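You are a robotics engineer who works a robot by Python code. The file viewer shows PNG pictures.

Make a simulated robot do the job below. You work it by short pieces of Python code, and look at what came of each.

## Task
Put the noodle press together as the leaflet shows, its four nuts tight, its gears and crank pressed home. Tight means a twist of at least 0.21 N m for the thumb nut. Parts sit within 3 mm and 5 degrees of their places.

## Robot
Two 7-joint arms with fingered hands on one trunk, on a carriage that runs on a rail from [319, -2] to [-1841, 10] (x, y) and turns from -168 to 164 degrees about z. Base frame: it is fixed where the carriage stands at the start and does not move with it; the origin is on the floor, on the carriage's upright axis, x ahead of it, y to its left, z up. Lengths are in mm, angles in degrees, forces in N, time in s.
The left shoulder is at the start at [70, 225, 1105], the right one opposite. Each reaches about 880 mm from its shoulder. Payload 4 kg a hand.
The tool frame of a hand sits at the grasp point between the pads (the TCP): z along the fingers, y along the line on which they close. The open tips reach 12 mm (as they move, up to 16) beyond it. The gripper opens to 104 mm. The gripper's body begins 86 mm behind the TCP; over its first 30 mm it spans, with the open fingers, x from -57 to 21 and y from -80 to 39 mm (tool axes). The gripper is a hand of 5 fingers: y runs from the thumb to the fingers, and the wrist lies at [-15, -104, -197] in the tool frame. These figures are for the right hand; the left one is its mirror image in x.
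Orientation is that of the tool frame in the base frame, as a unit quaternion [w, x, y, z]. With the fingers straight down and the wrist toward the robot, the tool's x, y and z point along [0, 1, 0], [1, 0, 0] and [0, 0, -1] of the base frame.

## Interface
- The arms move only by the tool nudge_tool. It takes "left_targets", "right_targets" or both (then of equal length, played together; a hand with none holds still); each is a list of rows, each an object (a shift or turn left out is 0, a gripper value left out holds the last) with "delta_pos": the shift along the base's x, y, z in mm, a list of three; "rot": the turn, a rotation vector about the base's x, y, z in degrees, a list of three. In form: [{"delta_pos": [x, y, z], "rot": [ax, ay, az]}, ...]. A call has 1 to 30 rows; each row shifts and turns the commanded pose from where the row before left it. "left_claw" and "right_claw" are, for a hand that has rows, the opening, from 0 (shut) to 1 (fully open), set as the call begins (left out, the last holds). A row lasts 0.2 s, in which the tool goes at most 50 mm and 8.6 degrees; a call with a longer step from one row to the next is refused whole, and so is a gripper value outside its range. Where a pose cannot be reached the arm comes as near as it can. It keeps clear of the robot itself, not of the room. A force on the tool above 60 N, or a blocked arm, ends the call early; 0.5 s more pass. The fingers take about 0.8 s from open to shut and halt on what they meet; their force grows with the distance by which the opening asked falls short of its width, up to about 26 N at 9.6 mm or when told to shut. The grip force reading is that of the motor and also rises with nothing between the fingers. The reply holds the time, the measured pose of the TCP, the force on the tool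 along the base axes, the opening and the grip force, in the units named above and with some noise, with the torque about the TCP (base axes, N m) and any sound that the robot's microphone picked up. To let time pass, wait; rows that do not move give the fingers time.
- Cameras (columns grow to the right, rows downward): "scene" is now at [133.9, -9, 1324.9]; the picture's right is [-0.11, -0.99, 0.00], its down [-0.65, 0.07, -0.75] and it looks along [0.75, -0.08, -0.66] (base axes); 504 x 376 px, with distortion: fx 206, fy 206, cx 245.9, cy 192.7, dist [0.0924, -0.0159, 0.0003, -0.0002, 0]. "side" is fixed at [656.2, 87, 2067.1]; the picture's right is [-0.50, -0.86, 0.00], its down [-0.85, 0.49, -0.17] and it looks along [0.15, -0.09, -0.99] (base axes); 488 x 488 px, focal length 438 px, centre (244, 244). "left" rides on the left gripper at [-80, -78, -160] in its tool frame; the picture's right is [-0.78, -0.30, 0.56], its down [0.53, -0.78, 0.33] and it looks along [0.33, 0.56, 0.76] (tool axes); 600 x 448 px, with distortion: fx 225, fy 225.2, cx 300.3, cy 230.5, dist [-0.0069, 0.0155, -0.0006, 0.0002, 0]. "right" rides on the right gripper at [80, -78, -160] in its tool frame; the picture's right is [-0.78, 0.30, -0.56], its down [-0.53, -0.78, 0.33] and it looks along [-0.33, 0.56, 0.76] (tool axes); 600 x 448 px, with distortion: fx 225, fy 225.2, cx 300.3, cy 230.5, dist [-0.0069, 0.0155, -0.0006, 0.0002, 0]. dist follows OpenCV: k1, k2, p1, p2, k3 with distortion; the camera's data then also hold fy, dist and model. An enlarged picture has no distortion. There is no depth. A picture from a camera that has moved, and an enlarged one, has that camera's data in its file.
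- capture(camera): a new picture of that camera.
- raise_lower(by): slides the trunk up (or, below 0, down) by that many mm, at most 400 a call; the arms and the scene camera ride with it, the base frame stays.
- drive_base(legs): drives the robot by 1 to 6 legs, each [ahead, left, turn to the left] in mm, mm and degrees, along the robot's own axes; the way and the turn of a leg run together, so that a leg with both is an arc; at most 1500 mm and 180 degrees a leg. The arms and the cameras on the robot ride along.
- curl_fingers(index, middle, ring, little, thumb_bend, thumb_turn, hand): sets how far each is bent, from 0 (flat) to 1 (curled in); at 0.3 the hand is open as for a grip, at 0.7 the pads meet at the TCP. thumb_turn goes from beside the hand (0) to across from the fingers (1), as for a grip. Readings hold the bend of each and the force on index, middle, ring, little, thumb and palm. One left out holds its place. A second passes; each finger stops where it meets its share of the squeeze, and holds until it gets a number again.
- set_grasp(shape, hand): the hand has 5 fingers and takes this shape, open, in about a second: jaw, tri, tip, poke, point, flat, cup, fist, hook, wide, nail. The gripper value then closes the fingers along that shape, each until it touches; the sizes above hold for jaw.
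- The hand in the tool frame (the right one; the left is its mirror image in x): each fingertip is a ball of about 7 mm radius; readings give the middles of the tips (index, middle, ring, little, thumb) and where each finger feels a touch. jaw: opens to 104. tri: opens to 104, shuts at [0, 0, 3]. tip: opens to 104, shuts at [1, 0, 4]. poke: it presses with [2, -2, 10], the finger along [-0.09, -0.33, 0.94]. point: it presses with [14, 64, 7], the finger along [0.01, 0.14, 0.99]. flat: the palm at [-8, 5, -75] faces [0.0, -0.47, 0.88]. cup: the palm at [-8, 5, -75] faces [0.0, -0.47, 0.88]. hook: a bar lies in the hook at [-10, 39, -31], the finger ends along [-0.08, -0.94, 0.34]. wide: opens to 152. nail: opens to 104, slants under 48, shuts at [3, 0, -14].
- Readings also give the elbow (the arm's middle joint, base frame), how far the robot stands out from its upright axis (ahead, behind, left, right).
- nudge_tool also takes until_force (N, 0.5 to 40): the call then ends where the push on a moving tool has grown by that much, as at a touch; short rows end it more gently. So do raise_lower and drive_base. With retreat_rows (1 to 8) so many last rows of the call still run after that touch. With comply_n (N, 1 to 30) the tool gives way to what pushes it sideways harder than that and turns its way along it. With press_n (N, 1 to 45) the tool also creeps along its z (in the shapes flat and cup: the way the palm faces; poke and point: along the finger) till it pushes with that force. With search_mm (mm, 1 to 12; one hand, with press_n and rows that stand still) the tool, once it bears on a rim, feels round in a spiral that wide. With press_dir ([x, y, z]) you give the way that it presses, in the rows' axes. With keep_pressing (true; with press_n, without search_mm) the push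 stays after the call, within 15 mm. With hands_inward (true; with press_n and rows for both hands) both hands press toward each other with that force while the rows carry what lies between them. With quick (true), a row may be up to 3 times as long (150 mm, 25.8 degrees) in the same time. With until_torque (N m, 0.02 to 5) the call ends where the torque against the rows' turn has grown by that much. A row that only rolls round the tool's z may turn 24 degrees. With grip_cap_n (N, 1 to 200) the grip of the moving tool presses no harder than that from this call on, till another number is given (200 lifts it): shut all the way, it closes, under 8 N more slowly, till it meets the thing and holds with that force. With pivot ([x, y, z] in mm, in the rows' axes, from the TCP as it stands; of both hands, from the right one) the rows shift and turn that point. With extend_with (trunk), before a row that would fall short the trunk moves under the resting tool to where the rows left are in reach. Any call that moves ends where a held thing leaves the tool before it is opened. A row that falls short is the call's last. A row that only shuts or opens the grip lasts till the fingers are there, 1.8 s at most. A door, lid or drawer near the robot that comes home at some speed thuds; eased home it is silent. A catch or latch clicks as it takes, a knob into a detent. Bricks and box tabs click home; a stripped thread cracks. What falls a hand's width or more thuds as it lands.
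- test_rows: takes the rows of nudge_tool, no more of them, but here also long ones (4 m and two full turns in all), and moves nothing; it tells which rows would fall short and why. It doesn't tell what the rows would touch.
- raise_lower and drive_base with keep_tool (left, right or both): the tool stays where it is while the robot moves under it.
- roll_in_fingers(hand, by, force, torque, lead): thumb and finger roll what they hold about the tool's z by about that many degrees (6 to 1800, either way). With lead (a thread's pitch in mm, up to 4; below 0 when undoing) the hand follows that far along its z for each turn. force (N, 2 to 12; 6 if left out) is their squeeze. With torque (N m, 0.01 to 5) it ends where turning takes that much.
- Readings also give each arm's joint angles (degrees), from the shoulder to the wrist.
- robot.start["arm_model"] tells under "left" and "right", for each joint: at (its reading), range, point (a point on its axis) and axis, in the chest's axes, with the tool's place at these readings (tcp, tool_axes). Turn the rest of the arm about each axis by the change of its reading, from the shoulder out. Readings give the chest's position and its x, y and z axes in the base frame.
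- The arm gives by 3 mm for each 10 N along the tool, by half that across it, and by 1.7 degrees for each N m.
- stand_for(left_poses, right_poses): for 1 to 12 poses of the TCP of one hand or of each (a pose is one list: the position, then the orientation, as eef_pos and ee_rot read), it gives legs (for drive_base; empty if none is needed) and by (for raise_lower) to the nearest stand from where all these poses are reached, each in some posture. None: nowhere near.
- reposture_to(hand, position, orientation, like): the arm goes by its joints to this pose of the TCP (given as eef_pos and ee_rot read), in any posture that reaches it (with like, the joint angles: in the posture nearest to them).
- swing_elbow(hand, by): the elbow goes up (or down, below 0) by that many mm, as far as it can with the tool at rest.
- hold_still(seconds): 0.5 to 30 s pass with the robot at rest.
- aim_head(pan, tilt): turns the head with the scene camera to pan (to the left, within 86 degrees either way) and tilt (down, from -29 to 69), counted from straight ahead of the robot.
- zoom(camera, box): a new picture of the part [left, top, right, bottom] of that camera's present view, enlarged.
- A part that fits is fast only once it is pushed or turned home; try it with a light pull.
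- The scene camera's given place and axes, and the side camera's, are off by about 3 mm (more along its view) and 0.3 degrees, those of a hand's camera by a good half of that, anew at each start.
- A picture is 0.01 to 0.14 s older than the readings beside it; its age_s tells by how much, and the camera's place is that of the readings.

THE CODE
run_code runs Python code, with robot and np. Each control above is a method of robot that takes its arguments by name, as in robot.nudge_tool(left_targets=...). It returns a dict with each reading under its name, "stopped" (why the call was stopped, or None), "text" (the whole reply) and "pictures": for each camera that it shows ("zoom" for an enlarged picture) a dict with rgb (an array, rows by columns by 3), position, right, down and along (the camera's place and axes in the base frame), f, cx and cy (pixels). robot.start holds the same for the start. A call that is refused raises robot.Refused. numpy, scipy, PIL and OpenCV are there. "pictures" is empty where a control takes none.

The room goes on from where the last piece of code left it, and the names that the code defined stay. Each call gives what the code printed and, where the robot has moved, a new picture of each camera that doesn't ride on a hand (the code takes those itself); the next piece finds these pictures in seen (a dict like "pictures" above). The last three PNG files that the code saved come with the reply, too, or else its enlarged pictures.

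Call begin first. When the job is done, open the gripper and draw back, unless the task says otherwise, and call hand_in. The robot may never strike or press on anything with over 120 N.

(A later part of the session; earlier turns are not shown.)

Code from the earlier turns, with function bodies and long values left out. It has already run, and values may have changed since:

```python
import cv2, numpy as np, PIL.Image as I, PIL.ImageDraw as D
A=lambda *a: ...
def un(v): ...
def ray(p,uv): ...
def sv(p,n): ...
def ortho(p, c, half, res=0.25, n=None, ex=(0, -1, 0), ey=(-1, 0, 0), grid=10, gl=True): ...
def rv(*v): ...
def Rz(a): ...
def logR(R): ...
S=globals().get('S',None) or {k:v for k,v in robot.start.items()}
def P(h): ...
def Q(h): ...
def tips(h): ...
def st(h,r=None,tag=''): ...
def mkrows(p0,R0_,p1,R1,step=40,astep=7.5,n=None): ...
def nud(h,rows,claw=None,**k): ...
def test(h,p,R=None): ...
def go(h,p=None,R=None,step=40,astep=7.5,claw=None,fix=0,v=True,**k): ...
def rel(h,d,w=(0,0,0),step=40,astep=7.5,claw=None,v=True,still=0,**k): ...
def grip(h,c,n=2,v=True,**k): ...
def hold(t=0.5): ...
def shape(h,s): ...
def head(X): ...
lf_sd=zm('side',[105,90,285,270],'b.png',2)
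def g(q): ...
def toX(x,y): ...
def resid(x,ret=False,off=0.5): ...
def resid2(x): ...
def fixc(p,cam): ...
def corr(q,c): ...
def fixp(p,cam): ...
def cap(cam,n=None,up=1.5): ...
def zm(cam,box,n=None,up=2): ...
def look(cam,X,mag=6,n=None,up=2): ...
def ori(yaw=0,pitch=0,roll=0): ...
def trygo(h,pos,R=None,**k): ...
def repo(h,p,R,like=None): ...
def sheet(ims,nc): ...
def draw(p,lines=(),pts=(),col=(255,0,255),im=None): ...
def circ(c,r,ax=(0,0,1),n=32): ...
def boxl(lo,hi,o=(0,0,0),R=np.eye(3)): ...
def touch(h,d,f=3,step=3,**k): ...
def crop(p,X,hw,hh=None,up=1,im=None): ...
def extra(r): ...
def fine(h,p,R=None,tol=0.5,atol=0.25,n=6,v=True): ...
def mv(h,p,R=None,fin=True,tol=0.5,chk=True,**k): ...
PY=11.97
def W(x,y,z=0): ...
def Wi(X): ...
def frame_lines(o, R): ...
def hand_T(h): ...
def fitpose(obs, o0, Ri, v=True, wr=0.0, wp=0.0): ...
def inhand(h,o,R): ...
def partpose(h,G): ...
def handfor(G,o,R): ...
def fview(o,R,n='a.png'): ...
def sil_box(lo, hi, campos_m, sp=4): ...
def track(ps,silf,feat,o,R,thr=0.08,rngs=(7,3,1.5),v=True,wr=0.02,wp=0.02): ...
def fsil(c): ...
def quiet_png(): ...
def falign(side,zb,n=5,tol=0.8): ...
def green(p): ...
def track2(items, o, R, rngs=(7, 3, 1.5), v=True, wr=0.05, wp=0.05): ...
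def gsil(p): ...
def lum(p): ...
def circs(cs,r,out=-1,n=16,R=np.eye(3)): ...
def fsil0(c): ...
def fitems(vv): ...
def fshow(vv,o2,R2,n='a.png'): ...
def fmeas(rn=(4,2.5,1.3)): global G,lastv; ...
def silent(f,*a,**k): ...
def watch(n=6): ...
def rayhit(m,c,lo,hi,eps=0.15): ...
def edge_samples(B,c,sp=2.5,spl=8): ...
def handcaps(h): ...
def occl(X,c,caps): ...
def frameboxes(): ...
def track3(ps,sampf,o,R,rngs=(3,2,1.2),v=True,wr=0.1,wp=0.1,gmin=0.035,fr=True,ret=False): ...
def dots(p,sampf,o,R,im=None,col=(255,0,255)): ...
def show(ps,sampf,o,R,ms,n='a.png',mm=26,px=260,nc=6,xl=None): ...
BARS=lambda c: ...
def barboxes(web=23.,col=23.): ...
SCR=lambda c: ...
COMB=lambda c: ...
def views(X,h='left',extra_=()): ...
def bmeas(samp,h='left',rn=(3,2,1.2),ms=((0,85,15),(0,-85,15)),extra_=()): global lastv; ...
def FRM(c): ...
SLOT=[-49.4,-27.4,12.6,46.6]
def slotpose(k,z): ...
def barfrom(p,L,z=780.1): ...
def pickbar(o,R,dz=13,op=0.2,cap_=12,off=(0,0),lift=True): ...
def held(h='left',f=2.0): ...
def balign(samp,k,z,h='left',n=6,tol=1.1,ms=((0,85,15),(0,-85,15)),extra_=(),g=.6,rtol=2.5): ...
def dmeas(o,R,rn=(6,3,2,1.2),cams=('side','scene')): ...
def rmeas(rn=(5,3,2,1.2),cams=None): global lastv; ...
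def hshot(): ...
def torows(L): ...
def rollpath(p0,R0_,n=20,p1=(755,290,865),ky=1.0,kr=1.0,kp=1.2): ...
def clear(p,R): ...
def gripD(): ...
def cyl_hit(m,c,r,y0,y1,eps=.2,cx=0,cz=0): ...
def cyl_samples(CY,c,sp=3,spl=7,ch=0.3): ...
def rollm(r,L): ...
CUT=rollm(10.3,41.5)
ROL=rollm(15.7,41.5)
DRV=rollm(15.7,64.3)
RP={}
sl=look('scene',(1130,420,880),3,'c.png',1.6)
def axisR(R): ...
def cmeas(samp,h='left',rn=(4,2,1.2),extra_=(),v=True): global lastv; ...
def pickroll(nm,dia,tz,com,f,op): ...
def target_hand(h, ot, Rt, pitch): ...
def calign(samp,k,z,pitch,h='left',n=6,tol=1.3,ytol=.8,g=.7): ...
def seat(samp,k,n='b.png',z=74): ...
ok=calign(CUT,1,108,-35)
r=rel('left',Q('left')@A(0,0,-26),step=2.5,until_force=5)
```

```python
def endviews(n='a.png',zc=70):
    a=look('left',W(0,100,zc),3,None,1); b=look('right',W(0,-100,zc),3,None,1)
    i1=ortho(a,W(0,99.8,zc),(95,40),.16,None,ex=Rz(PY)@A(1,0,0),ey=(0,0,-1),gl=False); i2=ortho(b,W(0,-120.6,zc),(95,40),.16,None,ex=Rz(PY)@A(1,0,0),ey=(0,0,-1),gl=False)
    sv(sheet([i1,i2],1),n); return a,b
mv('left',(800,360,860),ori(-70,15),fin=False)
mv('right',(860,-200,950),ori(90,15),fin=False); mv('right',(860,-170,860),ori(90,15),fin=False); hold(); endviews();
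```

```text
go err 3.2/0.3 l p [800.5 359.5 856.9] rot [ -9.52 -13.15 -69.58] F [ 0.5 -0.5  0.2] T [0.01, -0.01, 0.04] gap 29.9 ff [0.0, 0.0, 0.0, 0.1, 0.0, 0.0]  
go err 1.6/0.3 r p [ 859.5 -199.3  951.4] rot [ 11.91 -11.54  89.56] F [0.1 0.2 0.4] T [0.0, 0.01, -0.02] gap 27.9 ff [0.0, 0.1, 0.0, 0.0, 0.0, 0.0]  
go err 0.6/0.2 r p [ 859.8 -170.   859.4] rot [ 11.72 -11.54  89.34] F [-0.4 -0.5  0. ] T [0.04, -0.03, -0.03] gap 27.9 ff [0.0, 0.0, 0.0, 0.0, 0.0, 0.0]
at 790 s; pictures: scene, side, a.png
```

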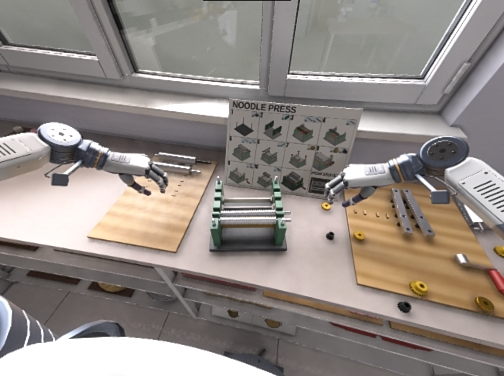

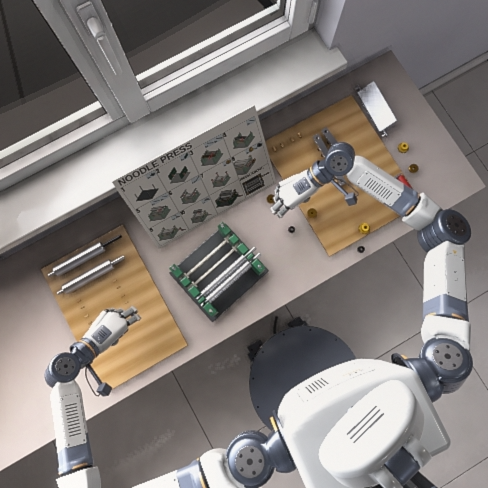

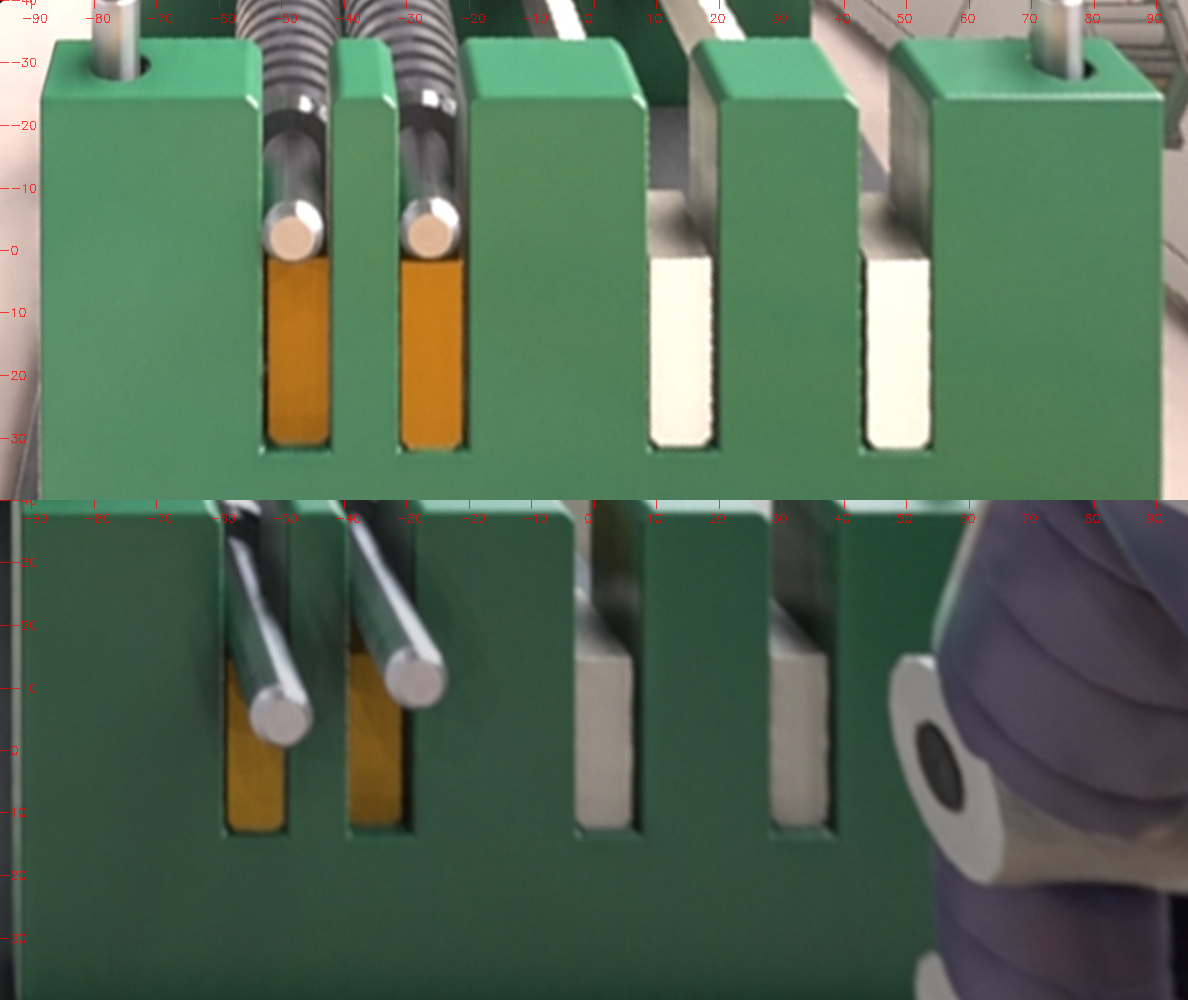

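```python
shape('right','poke'); print(S['right_fingertips'])
Rp=ori(90+PY,45); ball=Rp@A(S['right_fingertips'][0])
mv('right',W(-27.5,-150,80)-ball,Rp,fin=False,step=20); mv('right',W(-27.5,-136,80)-ball,Rp,tol=.7); print(Wi(tips('right')[0]))
r=touch('right',Rz(PY)@A(0,14,0),3,1); print(Wi(tips('right')[0]),r.get('right_touch'))
rel('right',Rz(PY)@A(0,-15,0),step=3)
mv('right',(860,-170,860),ori(90,15),fin=False); hold(); endviews();
```

```text
poke r p [ 859.9 -170.1  859.6] rot [ 11.72 -11.54  89.34] F [ 0.5 -0.9 -0.8] T [0.01, -0.01, -0.01] gap 0.0 ff [0.0, 0.0, 0.1, 0.0, 0.1, 0.0]  
[[0.3, 5.1, 4.5], [-9.2, -3.1, -45.0], [-25.0, -6.9, -53.1], [-38.6, -8.8, -56.5], [9.9, 0.1, -39.6]]
go err 1.7/0.5 r p [820.5 -79.4 835.5] rot [ 39.52 -32.71  95.78] F [ 0.6 -0.3 -0.6] T [0.01, 0.03, 0.0] gap 0.0 ff [0.0, 0.1, 0.1, 0.1, 0.0, 0.0]  
fine 5 err [-0.94  0.4   0.32]/0.36 r p [815.1 -64.9 835.3] rot [ 40.16 -32.2   96.22] F [ 0.3 -0.4  0.9] T [-0.01, -0.02, 0.01] gap 0.0 ff [0.0, 0.1, 0.0, 0.0, 0.0, 0.1]  
[ -30.14 -140.08   78.36]
touch r p [815.3 -50.4 834.2] rot [ 40.15 -32.19  96.11] F [ 0.3 -1.   0.1] T [-0.04, 0.0, 0.01] gap 0.0 ff [1.1, 0.0, 0.0, 0.1, 0.0, 0.1]  
[ -28.54 -125.58   76.63] [[4.0, 1.9, 10.2], None, None, None, None]
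rel r p [816.2 -65.7 834.5] rot [ 40.15 -32.19  96.11] F [-0.1 -0.8 -0.9] T [-0.01, 0.02, 0.02] gap 0.0 ff [0.0, 0.1, 0.1, 0.0, 0.1, 0.0]  
go err 2.2/0.5 r p [ 861.2 -171.7  860.7] rot [ 11.28 -11.64  89.58] F [-0.8 -0.6  0.7] T [0.0, 0.02, 0.02] gap 0.0 ff [0.0, 0.1, 0.0, 0.0, 0.1, 0.1]
at 804 s; pictures: scene, side, a.png
```

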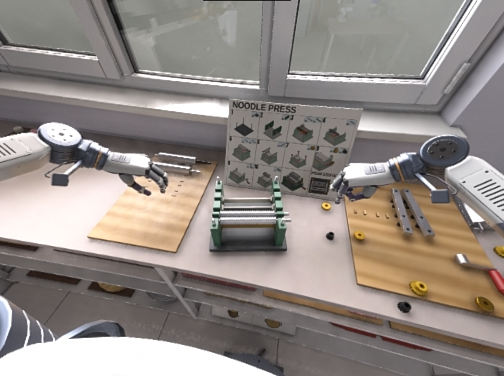

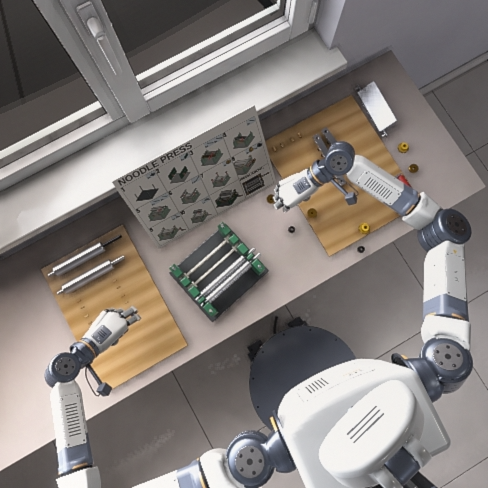

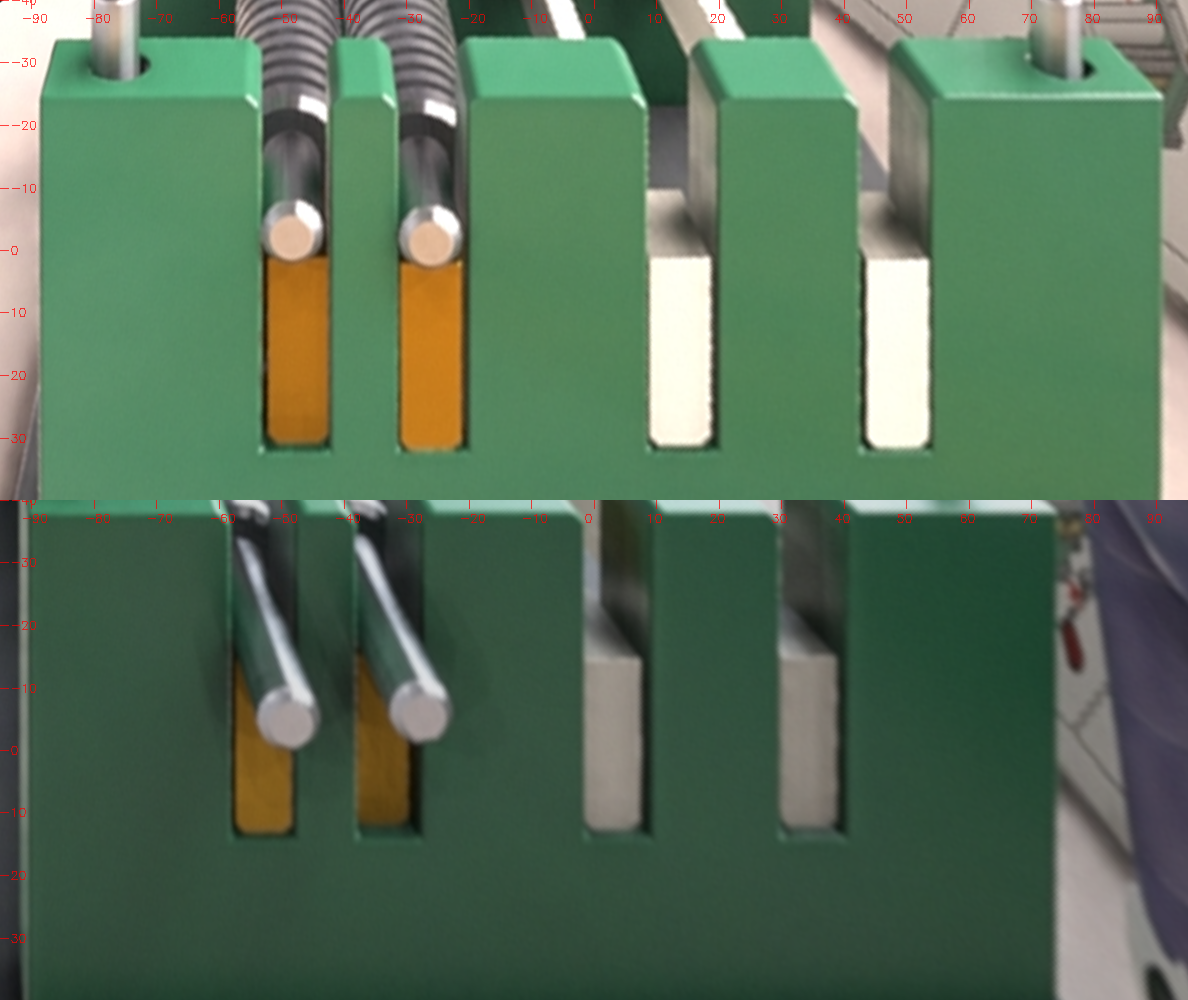

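```python
mv('right',(780,-330,960),ori(60),fin=False)
def xz(p,uv):
    d=ray(p,uv); return A(p['position'])[[0,2]],un(d[[0,2]])
(a,da),(b,db)=xz(sl,(400,250)),xz(fixc(lf_sd,'side'),(0,560)); t=np.linalg.solve(np.c_[da,-db],b-a); print('sill edge',a+da*t[0])
go('left',(900,420,900),ori(0),claw=0.38); head(RP['R1'][0])
pickroll('R1',31.4,767.8,1.4,20,0.38)
o,R=cmeas(ROL)
```

```text
go err 3.2/0.4 r p [ 778.  -328.7  962.1] rot [ 0.08 -0.25 59.73] F [-1.   1.2 -0.4] T [-0.02, 0.0, 0.0] gap 0.0 ff [0.0, 0.0, 0.1, 0.1, 0.0, 0.0]  
sill edge [1132.36  926.27]
go err 2.5/0.5 l p [899.6 421.8 901.7] rot [ 0.    0.   -0.49] F [0.7 0.6 0.4] T [-0.02, 0.02, 0.01] gap 36.9 ff [0.0, 0.1, 0.0, 0.0, 0.1, 0.1]  
go err 2.1/0.3 l p [982.3 422.5 839.3] rot [ 0.16 -0.81 -0.49] F [ 0.2 -0.2  0.5] T [0.03, 0.0, 0.02] gap 36.9 ff [0.1, 0.1, 0.0, 0.0, 0.0, 0.0]  
fine 5 err [-2.04  1.65  0.2 ]/0.46 l p [991.1 425.4 796. ] rot [-0.41 -1.22 -0.49] F [ 0.2 -0.3  0.3] T [0.02, -0.01, 0.01] gap 36.9 ff [0.0, 0.1, 0.1, 0.0, 0.0, 0.0]  
go err 3.6/0.1 l p [996.3 422.1 768.3] rot [ 0.08 -0.89 -0.49] F [-0.2 -0.2 -0.5] T [0.04, 0.02, 0.03] gap 36.7 ff [0.0, 0.0, 0.0, 0.0, 0.0, 0.0]  
None
fine 3 err [-0.14 -0.55  0.1 ]/0.14 l p [993.  423.2 767.9] rot [ 0.08 -0.89 -0.49] F [-0.5 -0.2  0.1] T [0.08, 0.01, 0.01] gap 36.7 ff [0.1, 0.0, 0.0, 0.0, 0.0, 0.0]  
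grip l p [993.2 423.2 767.5] rot [ 0.08 -0.89 -0.49] F ('mean', [0.28, -0.23, -0.01]) T [-0.02, -0.01, 0.0] gap 29.0 ff [2.1, 2.0, 0.2, 0.1, 3.8, 0.0]  
grip l p [992.7 423.5 768. ] rot [ 0.16 -0.81 -0.49] F ('mean', [-0.33, -0.47, -0.06]) T [-0.01, 0.03, 0.0] gap 26.6 ff [9.4, 8.4, 0.0, 0.1, 17.5, 0.1]  
[[-8.6, 17.1, 2.1], [9.5, 16.5, 2.5], None, None, [0.8, -15.5, 1.5]] [[-8.9, 20.0, 4.2], [8.9, 20.9, 2.7], [26.5, -3.8, -65.3], [36.1, -4.8, -70.4], [0.0, -19.5, 3.2]]
rel l p [992.9 424.2 783.3] rot [ 0.08 -0.89 -0.49] F ('mean', [-0.42, 0.0, -4.21]) T [-0.01, 0.01, 0.03] gap 25.8 ff [9.3, 8.7, 0.0, 0.1, 17.7, 0.0]  
[[-9.0, 17.6, 3.3], [8.8, 17.0, 3.3], None, None, [-0.5, -15.2, 1.8]]
trk n [85, 120, 90] mad 0.34 score 0.43
 t 823.5 L [268.81 387.92  25.6 ] R [228.58 214.53  26.97] in tool [2.08 0.9  1.64] [1.   0.01 0.01]
at 824 s; pictures: scene, side, a.png
```

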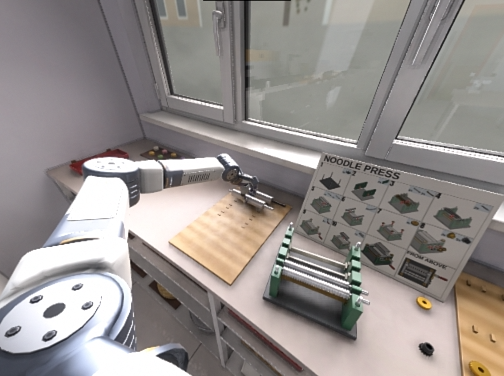

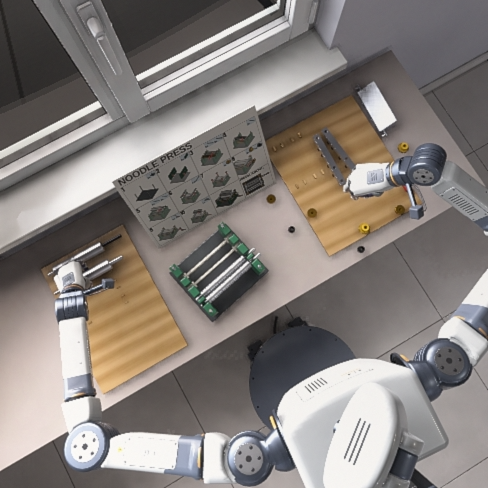

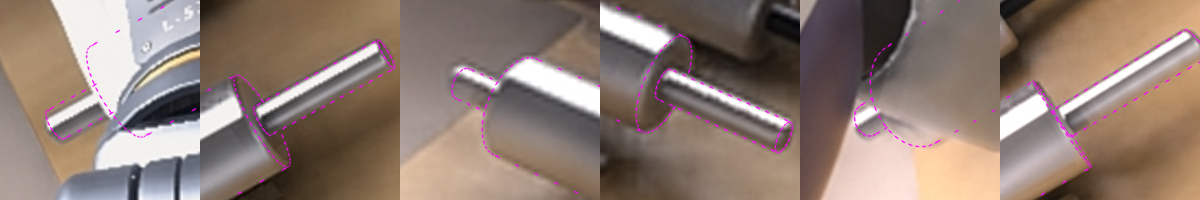

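```python
YO={0:.15,1:.9,2:.45,3:.8}
def slotpose(k,z): return W(SLOT[k]+0.45,YO[k],z),Rz(PY-0.25)
go('left',P('left')+A(-70,0,150),step=15); held(); head(W(0,0,80))
for z in (160,113,74): print(test('left',*target_hand('left',*slotpose(2,z),-18)).split('\n')[0][:150])
mv('left',*target_hand('left',*slotpose(2,165),-18),step=20,astep=4,fin=False); held()
ok=calign(ROL,2,114,-18,ytol=.7)
if ok:
    r=touch('left',(0,0,-41),4,2); cmeas(ROL); print(r.get('left_touch'))
```

```text
go err 0.9/0.0 l p [923.6 424.6 932.8] rot [ 0.08 -0.89 -0.49] F [ 0.2  0.2 -4.6] T [-0.03, -0.03, -0.02] gap 25.8 ff [9.3, 8.7, 0.1, 0.0, 17.7, 0.1]  
every row is in reach
every row is in reach
every row is in reach
go err 1.5/0.5 l p [825.2  79.7 922.1] rot [-1.06 17.52 12.22] F [-0.1  0.9 -3.7] T [-0.03, 0.01, 0.02] gap 25.7 ff [9.6, 9.3, 0.0, 0.1, 17.3, 0.0]  
trk n [8, 107, 93] mad 0.34 score 0.44
 t 832.1 L [ 13.93  88.47 166.62] R [ 14.34 -89.5  163.4 ] in tool [2.29 2.71 0.95] [ 1.  0. -0.]
trk n [6, 106, 90] mad 0.37 score 0.42
 t 834.6 L [ 11.98  90.03 113.91] R [ 12.21 -87.97 113.49] in tool [1.56 2.22 1.89] [ 1.  0. -0.]
trk n [6, 87, 95] mad 0.25 score 0.50
 t 836.3 L [ 11.61  89.21 112.96] R [ 14.52 -88.76 111.04] in tool [0.98 1.85 2.55] [ 1.   -0.03 -0.01]
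trk n [3, 100, 81] mad 0.37 score 0.36
 t 838.2 L [ 11.74  88.61 114.88] R [ 14.98 -89.32 111.36] in tool [1.81 0.96 2.91] [ 1.   -0.04 -0.02]
trk n [4, 99, 100] mad 0.42 score 0.36
 t 839.9 L [ 16.74  89.61 113.43] R [ 10.19 -88.2  118.42] in tool [0.95 1.36 3.19] [1.   0.01 0.  ]
trk n [3, 102, 97] mad 0.35 score 0.41
 t 841.5 L [ 15.14  89.54 112.43] R [ 10.95 -88.38 115.52] in tool [1.77 2.12 3.53] [1.   0.01 0.01]
trk n [6, 111, 82] mad 0.31 score 0.47
 t 843.0 L [ 11.73  89.58 114.23] R [ 12.07 -88.42 113.33] in tool [1.54 1.83 1.74] [ 1. -0. -0.]
at 843 s; pictures: scene, side, a.png
```

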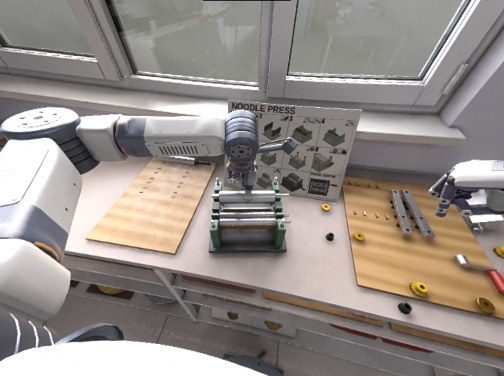

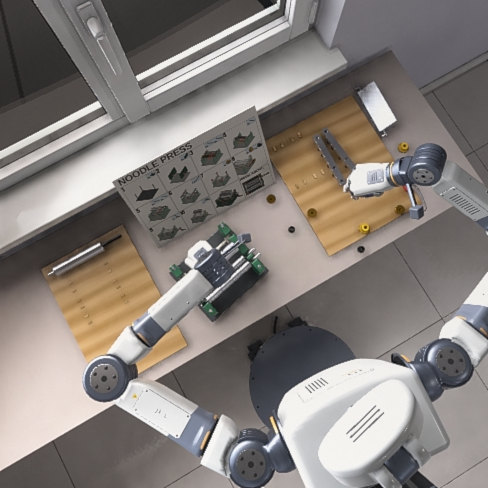

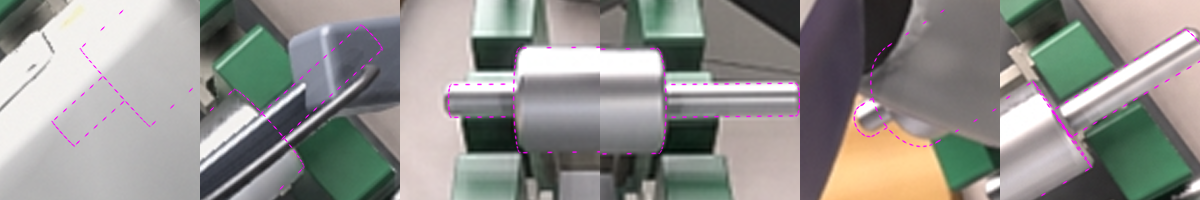

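```python
r=touch('left',(0.8,0.1,-41),4,2); cmeas(ROL); print(r.get('left_touch'))
```

```text
touch l p [825.3  80.6 831.4] rot [-1.79 17.92 11.89] F [ 2.8  0.7 -3. ] T [-0.04, 0.01, -0.05] gap 25.7 ff [11.0, 8.8, 0.0, 0.0, 16.4, 0.1]  
trk n [7, 85, 93] mad 0.28 score 0.50
 t 847.5 L [14.69 88.78 72.29] R [ 13.19 -89.21  73.01] in tool [1.76 2.76 2.63] [1.   0.01 0.  ]
[[-8.8, 17.1, 3.3], [9.0, 17.8, 2.6], None, None, [-0.2, -13.6, 2.7]]
at 848 s; pictures: scene, side, a.png
```

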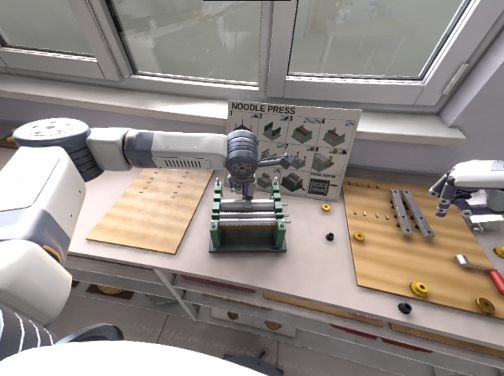

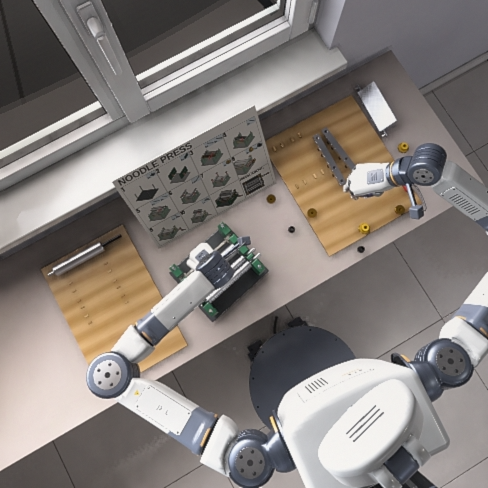

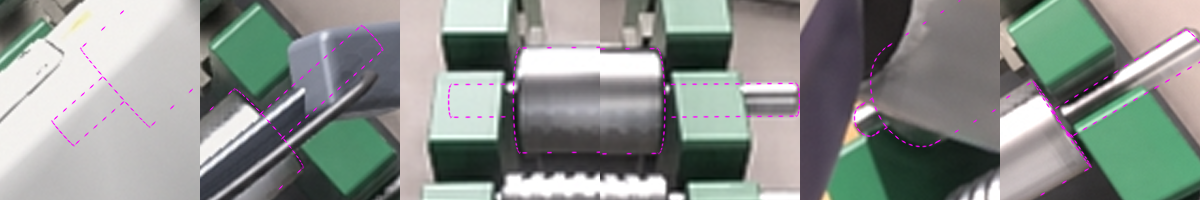

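```python
grip('left',0.345,3); print(S['left_finger forces'])
r=rel('left',Q('left')@A(0,1,-32),step=2.5,until_force=6); print(S['left_finger forces']); assert not r['stopped']
rel('left',(0,0,70),step=15)
go('left',(900,420,930),ori(0),claw=0.38); hold()
seat(ROL,2); head(RP['R2'][0])
print(test('left',(1056,422,768)).split('\n')[0],test('left',(1046,422,840)).split('\n')[0])
pickroll('R2',31.4,767.8,4.5,20,0.38)
o,R=cmeas(DRV)
```

```text
grip l p [823.9  82.2 830.4] rot [-1.79 17.93 11.98] F ('mean', [2.97, 0.47, -0.58]) T [-0.03, 0.02, 0.03] gap 34.0 ff [0.0, 0.0, 0.1, 0.1, 4.1, 0.0]  
[0.0, 0.0, 0.1, 0.1, 4.1, 0.0]
rel l p [834.1  84.2 860.8] rot [-1.79 17.92 11.89] F [-0.4 -0.2  0.5] T [0.05, 0.02, 0.02] gap 35.9 ff [0.0, 0.0, 0.1, 0.0, 0.1, 0.0]  
[0.0, 0.0, 0.1, 0.0, 0.1, 0.0]
rel l p [834.5  82.9 930.2] rot [-1.79 17.92 11.89] F [ 0.  -0.1 -0.1] T [0.0, -0.03, 0.0] gap 35.9 ff [0.0, 0.1, 0.0, 0.0, 0.0, 0.0]  
go err 2.6/0.5 l p [901.3 421.3 931.8] rot [0.41 0.24 0.  ] F [-0.1  0.   0.1] T [-0.01, 0.0, 0.01] gap 38.6 ff [0.0, 0.0, 0.0, 0.0, 0.0, 0.1]  
trk n [114, 88] mad 0.29 score 0.47
seat 2 [13.31 89.92 72.44] [ 11.94 -88.07  73.87]
every row is in reach every row is in reach
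go err 3.9/0.5 l p [1042.6  419.1  836.6] rot [-0.32 -0.65 -0.08] F [ 1.2 -0.1 -0.1] T [-0.04, 0.0, 0.0] gap 38.6 ff [0.0, 0.0, 0.1, 0.0, 0.0, 0.0]  
fine 5 err [-0.3   1.37  0.7 ]/0.30 l p [1055.7  421.9  796.5] rot [-0.16 -0.81 -0.4 ] F [-0.3  0.2  0.6] T [0.01, -0.02, 0.0] gap 38.6 ff [0.0, 0.1, 0.0, 0.0, 0.1, 0.0]  
go err 1.6/0.2 l p [1055.8  419.1  769.5] rot [ 0.   -1.13 -0.4 ] F [-0.3  0.4 -0.4] T [0.01, 0.0, 0.01] gap 38.6 ff [0.0, 0.0, 0.1, 0.1, 0.1, 0.0]  
None
fine 3 err [ 0.2   0.07 -0.9 ]/0.63 l p [1056.2  420.6  766.9] rot [-0.41 -0.73  0.16] F [ 0.9 -0.8 -0.2] T [0.01, -0.01, -0.05] gap 38.6 ff [0.1, 0.0, 0.1, 0.0, 0.0, 0.0]  
grip l p [1056.1  420.5  766.5] rot [-0.24 -0.73  0.16] F ('mean', [-0.2, -0.22, -0.02]) T [0.0, -0.01, 0.02] gap 28.5 ff [1.8, 1.5, 0.0, 0.1, 3.5, 0.0]  
grip l p [1055.9  420.8  765.9] rot [-0.24 -0.73  0.16] F ('mean', [-0.48, 0.01, 0.08]) T [0.03, 0.0, -0.01] gap 26.3 ff [9.3, 8.6, 0.0, 0.0, 17.9, 0.0]  
[[-8.8, 15.3, 2.6], [9.0, 15.8, 2.9], None, None, [-1.3, -15.3, 2.5]] [[-9.0, 19.7, 4.1], [9.2, 21.4, 4.4], [25.1, -4.8, -65.6], [36.6, -4.8, -70.1], [-0.7, -20.3, 3.6]]
rel l p [1058.   421.2  782.5] rot [-0.41 -0.73  0.16] F ('mean', [0.04, 0.18, -4.26]) T [0.0, -0.02, -0.01] gap 25.9 ff [9.5, 8.5, 0.0, 0.1, 17.8, 0.1]  
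[[-9.6, 15.6, 3.2], [8.8, 15.4, 3.0], None, None, [-1.2, -14.9, 2.5]]
trk n [104, 133, 107] mad 0.31 score 0.46
 t 873.5 L [331.42 372.74  24.63] R [292.98 198.95  26.47] in tool [3.2  1.15 1.54] [1.   0.01 0.  ]
at 874 s; pictures: scene, side, b.png, a.png
```

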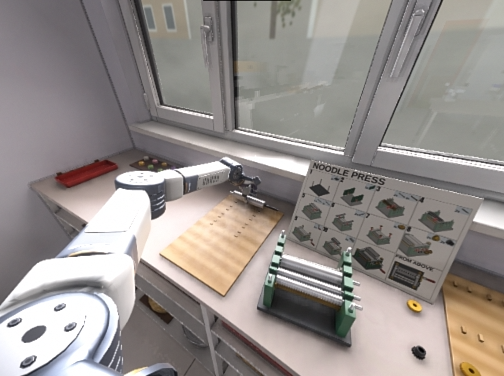

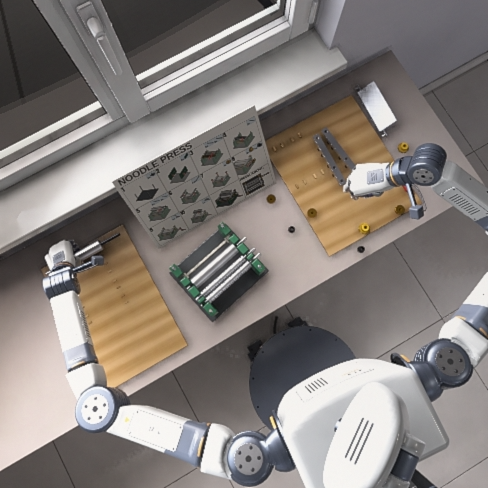

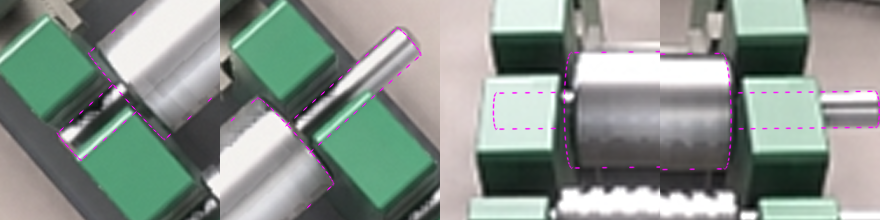

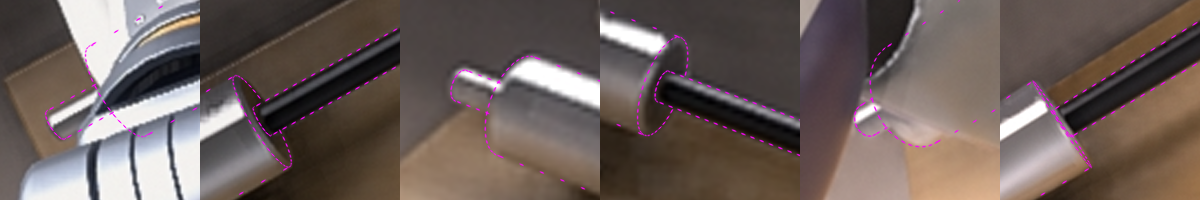

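```python
def calign(samp,k,z,pitch,h='left',n=6,tol=1.6,ytol=.8,g=.6,ex=()):
    ot,Rt=slotpose(k,z)
    for i in range(n+1):
        o,R=cmeas(samp,h,extra_=ex); held(h)
        E=[Rt.T@(o+R@A(0,s,0)-ot)-A(0,s,0) for s in(89,-89)]
        if max(abs(E[0][0]),abs(E[1][0]))<tol and abs(E[0][1])<ytol and abs(E[0][2])<2.5 and abs(E[1][2])<2.5: return True
        if i==n: break
        hp,hR=target_hand(h,ot,Rt,pitch); e=hp-P(h); w=logR(hR@Q(h).T)
        if np.linalg.norm(e)>5: go(h,hp,hR,step=8,astep=3,v=False)
        else: nud(h,mkrows(A(0,0,0),np.eye(3),e*g,rv(w*g),n=3))
        hold(.8)
    return False
go('left',P('left')+A(-60,0,50),step=15); go('left',P('left')+A(-110,0,100),step=15); held(); head(W(0,0,80))
for z in (160,113,78): print(test('left',*target_hand('left',*slotpose(3,z),-35)).split('\n')[0][:150])
mv('left',*target_hand('left',*slotpose(3,168),-35),step=20,astep=4,fin=False); held()
mv('right',(900,-220,900),ori(85,10),fin=False)
ex=[('right',2.5)]
ok=calign(DRV,3,114,-35,ex=ex)
if ok:
    r=touch('left',(0,0,-38),4,2); cmeas(DRV,extra_=ex); print(r.get('left_touch'))
```

```text
go err 1.2/0.3 l p [997.4 421.6 831.6] rot [-0.08 -0.73  0.16] F [-0.2  0.  -4.3] T [-0.06, 0.05, 0.01] gap 25.9 ff [9.6, 8.6, 0.1, 0.0, 17.7, 0.0]  
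go err 1.3/0.0 l p [886.2 422.1 931.3] rot [-0.08 -0.73  0.16] F [-1.  -0.8 -4.3] T [0.0, 0.03, 0.01] gap 25.9 ff [9.4, 8.6, 0.0, 0.1, 17.5, 0.0]  
every row is in reach
every row is in reach
every row is in reach
go err 3.4/0.4 l p [862.7  86.8 926.3] rot [-2.97 34.6  11.78] F [-0.1 -0.2 -4.8] T [0.01, 0.02, 0.02] gap 25.2 ff [10.2, 9.4, 0.0, 0.1, 17.1, 0.1]  
go err 3.4/0.3 r p [ 897.9 -220.4  897.3] rot [ 7.66 -8.37 84.8 ] F [ 1.1 -0.2 -0.4] T [0.0, 0.01, -0.01] gap 0.0 ff [0.0, 0.0, 0.0, 0.0, 0.0, 0.0]  
trk n [83, 119, 108, 125] mad 0.24 score 0.57
 t 884.3 L [ 49.41  89.1  172.01] R [ 50.13 -88.79 165.68] in tool [3.9  1.07 1.92] [ 1.   -0.02 -0.02]
trk n [88, 123, 115, 109] mad 0.47 score 0.30
 t 887.0 L [ 48.99  88.36 109.72] R [ 44.81 -89.46 116.66] in tool [3.36 1.47 2.31] [1.   0.02 0.01]
trk n [88, 111, 79, 123] mad 0.49 score 0.29
 t 888.9 L [ 46.84  89.48 113.58] R [ 47.74 -88.51 115.26] in tool [2.68 1.1  0.92] [1.   0.   0.01]
touch l p [858.9  87.6 838.5] rot [-3.71 35.06 11.71] F [ 0.6 -0.1 -3.1] T [0.01, 0.07, -0.04] gap 25.4 ff [10.5, 8.6, 0.0, 0.0, 18.2, 0.1] STOP stopped in row 19 (left hand): the force on the tool changed by as much as was asked; the commanded pose now lies on the row's line, as far along as the tool got 
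trk n [86, 100, 104, 91] mad 0.42 score 0.37
 t 893.2 L [47.77 89.34 80.19] R [ 48.02 -88.65  82.4 ] in tool [2.44 2.23 0.63] [1.   0.01 0.01]
[[-9.1, 16.5, 2.9], [7.6, 15.4, 2.8], None, None, [-0.6, -16.2, 2.4]]
at 893 s; pictures: scene, side, a.png
```

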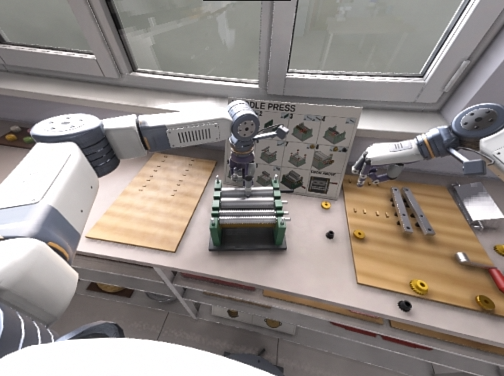

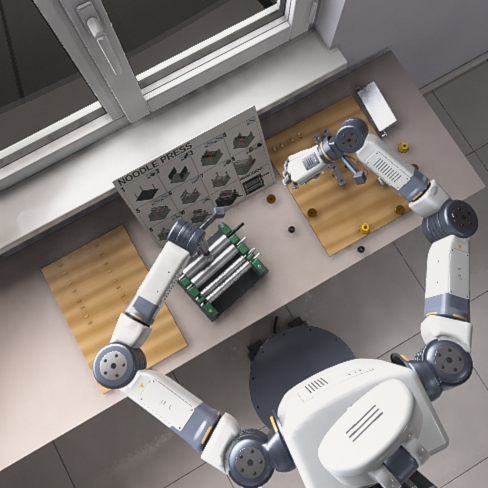

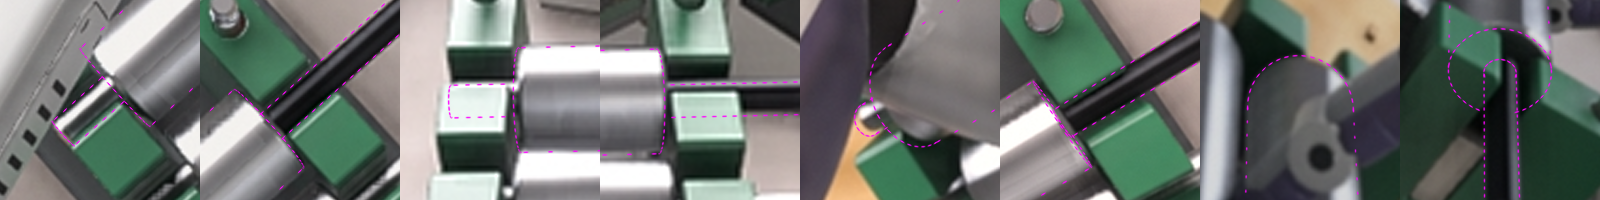

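```python
r=nud('left',[{'delta_pos':[1,0.2,0.8]}]*2+[{}]*2,0.39); st('left',r)
r=rel('left',Q('left')@A(0,2,-34),step=2.5,until_force=6); print(S['left_finger forces']); assert not r['stopped']
rel('left',(0,0,70),step=15)
go('left',(820,360,940),ori(-40,5)); mv('left',(810,360,860),ori(-70,15),fin=False)
mv('right',(890,-190,860),ori(90,15),fin=False); hold(); endviews(); seat(DRV,3); seat(ROL,2)
```

```text
l p [860.   86.7 839. ] rot [-3.63 34.96 11.63] F ('mean', [0.32, -0.2, -0.02]) T [0.03, -0.02, 0.01] gap 41.3 ff [0.0, 0.0, 0.0, 0.0, 0.0, 0.0]  
rel l p [882.3  89.6 867.5] rot [-3.63 34.96 11.63] F [-0.1  0.5  0.3] T [-0.01, -0.01, 0.0] gap 41.3 ff [0.1, 0.0, 0.0, 0.0, 0.1, 0.0]  
[0.1, 0.0, 0.0, 0.0, 0.1, 0.0]
rel l p [880.5  91.7 936.3] rot [-3.71 34.88 11.63] F [ 0.3  0.1 -0.2] T [-0.01, -0.01, 0.01] gap 41.3 ff [0.0, 0.1, 0.0, 0.0, 0.0, 0.1]  
go err 5.1/0.4 l p [824.8 358.2 939.9] rot [ -1.74  -4.88 -39.61] F [0.1 0.1 0.6] T [0.01, 0.01, 0.02] gap 41.3 ff [0.1, 0.1, 0.0, 0.0, 0.1, 0.0]  
go err 3.1/0.2 l p [807.5 361.8 859.6] rot [ -9.26 -13.24 -69.47] F [-1.  -0.2  0.5] T [-0.04, -0.01, -0.02] gap 41.3 ff [0.0, 0.0, 0.0, 0.0, 0.0, 0.0]  
go err 3.9/0.2 r p [ 887.1 -191.2  862.3] rot [ 11.73 -11.73  89.67] F [ 0.7 -0.1 -0.2] T [-0.01, 0.0, 0.03] gap 0.0 ff [0.0, 0.0, 0.0, 0.1, 0.1, 0.0]  
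trk n [95, 57] mad 0.48 score 0.21
seat 3 [46.34 89.68 76.52] [ 45.53 -88.32  75.53]
trk n [108, 93] mad 0.33 score 0.47
seat 2 [13.09 89.82 72.67] [ 11.6  -88.17  74.22]
at 905 s; pictures: scene, side, a.png, b.png
```

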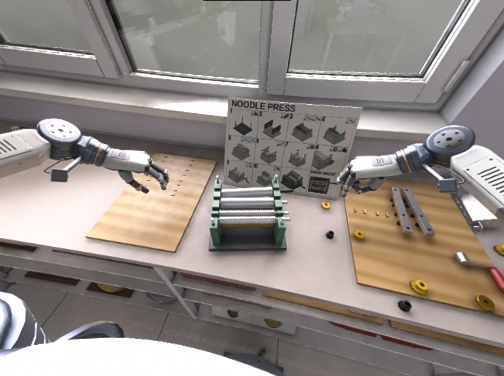

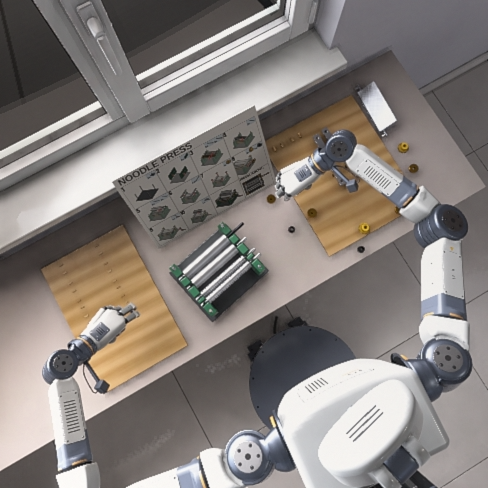

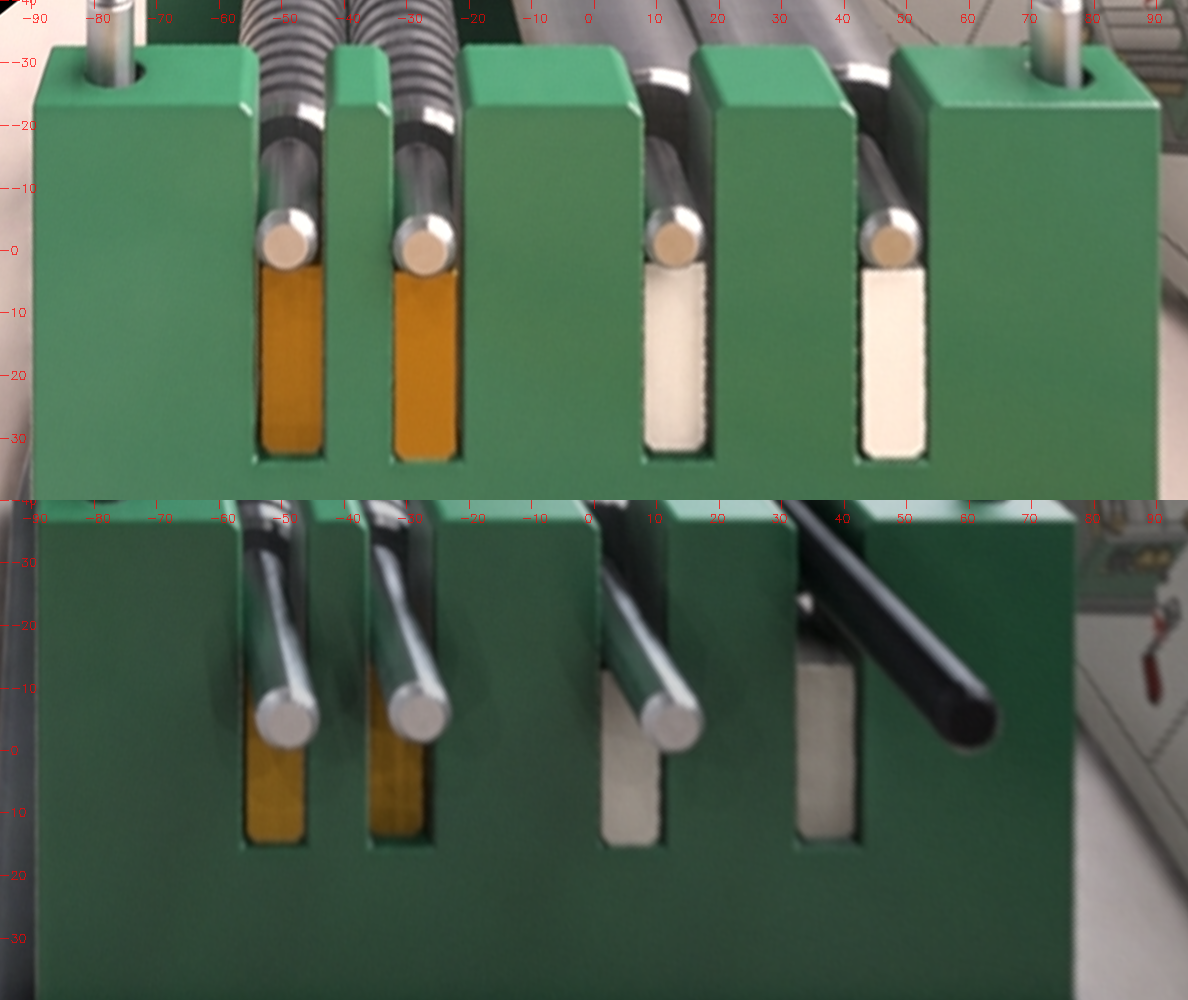

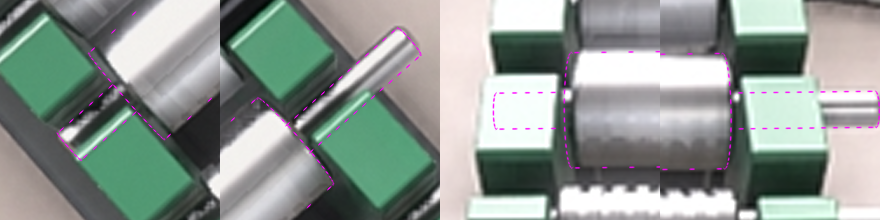

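```python
def nudge_shaft(x,y,z,d=15):
    Rp=ori(90+PY,45); ball=Rp@A(1.5,3,4.5)
    mv('right',W(x,y-30,z+5)-ball,Rp,fin=False,step=20); mv('right',W(x,y-15,z)-ball,Rp,tol=.7); print(Wi(tips('right')[0]))
    r=touch('right',Rz(PY)@A(0,d,0),3,1); print(Wi(tips('right')[0]),r.get('right_touch'))
    rel('right',Rz(PY)@A(0,-15,0),step=3)
nudge_shaft(46.5,-143.5,87.5,12)
mv('right',(890,-190,860),ori(90,15),fin=False); hold(); endviews(); seat(DRV,3)
```

```text
go err 2.5/0.3 r p [896.4 -84.3 846.6] rot [ 40.04 -32.47  96.08] F [ 0.2 -0.4 -0.6] T [0.05, 0.0, 0.02] gap 0.0 ff [0.0, 0.0, 0.0, 0.0, 0.0, 0.1]  
fine 5 err [-0.36  0.07 -0.96]/0.31 r p [893.6 -70.2 843. ] rot [ 39.94 -32.56  95.97] F [ 0.2 -0.9  1. ] T [0.0, -0.01, 0.01] gap 0.0 ff [0.0, 0.1, 0.1, 0.0, 0.0, 0.1]  
[  45.77 -161.46   85.7 ]
touch r p [893.1 -59.1 844.1] rot [ 39.84 -32.27  96.14] F [ 1.1 -0.3  0. ] T [0.0, 0.02, -0.01] gap 0.0 ff [0.1, 0.0, 0.0, 0.0, 0.1, 0.1]  
[  47.57 -150.51   86.79] None
rel r p [894.5 -74.5 845. ] rot [ 39.96 -32.38  96.11] F [-0.1 -0.6 -0.6] T [0.02, -0.02, 0.0] gap 0.0 ff [0.1, 0.0, 0.0, 0.1, 0.0, 0.0]  
go err 3.1/0.3 r p [ 892.5 -189.8  858.2] rot [ 11.9  -11.53  89.21] F [-0.4 -0.6  0.1] T [-0.02, 0.02, 0.02] gap 0.0 ff [0.1, 0.0, 0.0, 0.0, 0.0, 0.0]  
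trk n [91, 53] mad 0.49 score 0.21
seat 3 [48.19 89.48 75.68] [ 45.73 -88.5   75.88]
at 917 s; pictures: scene, side, a.png, b.png
```

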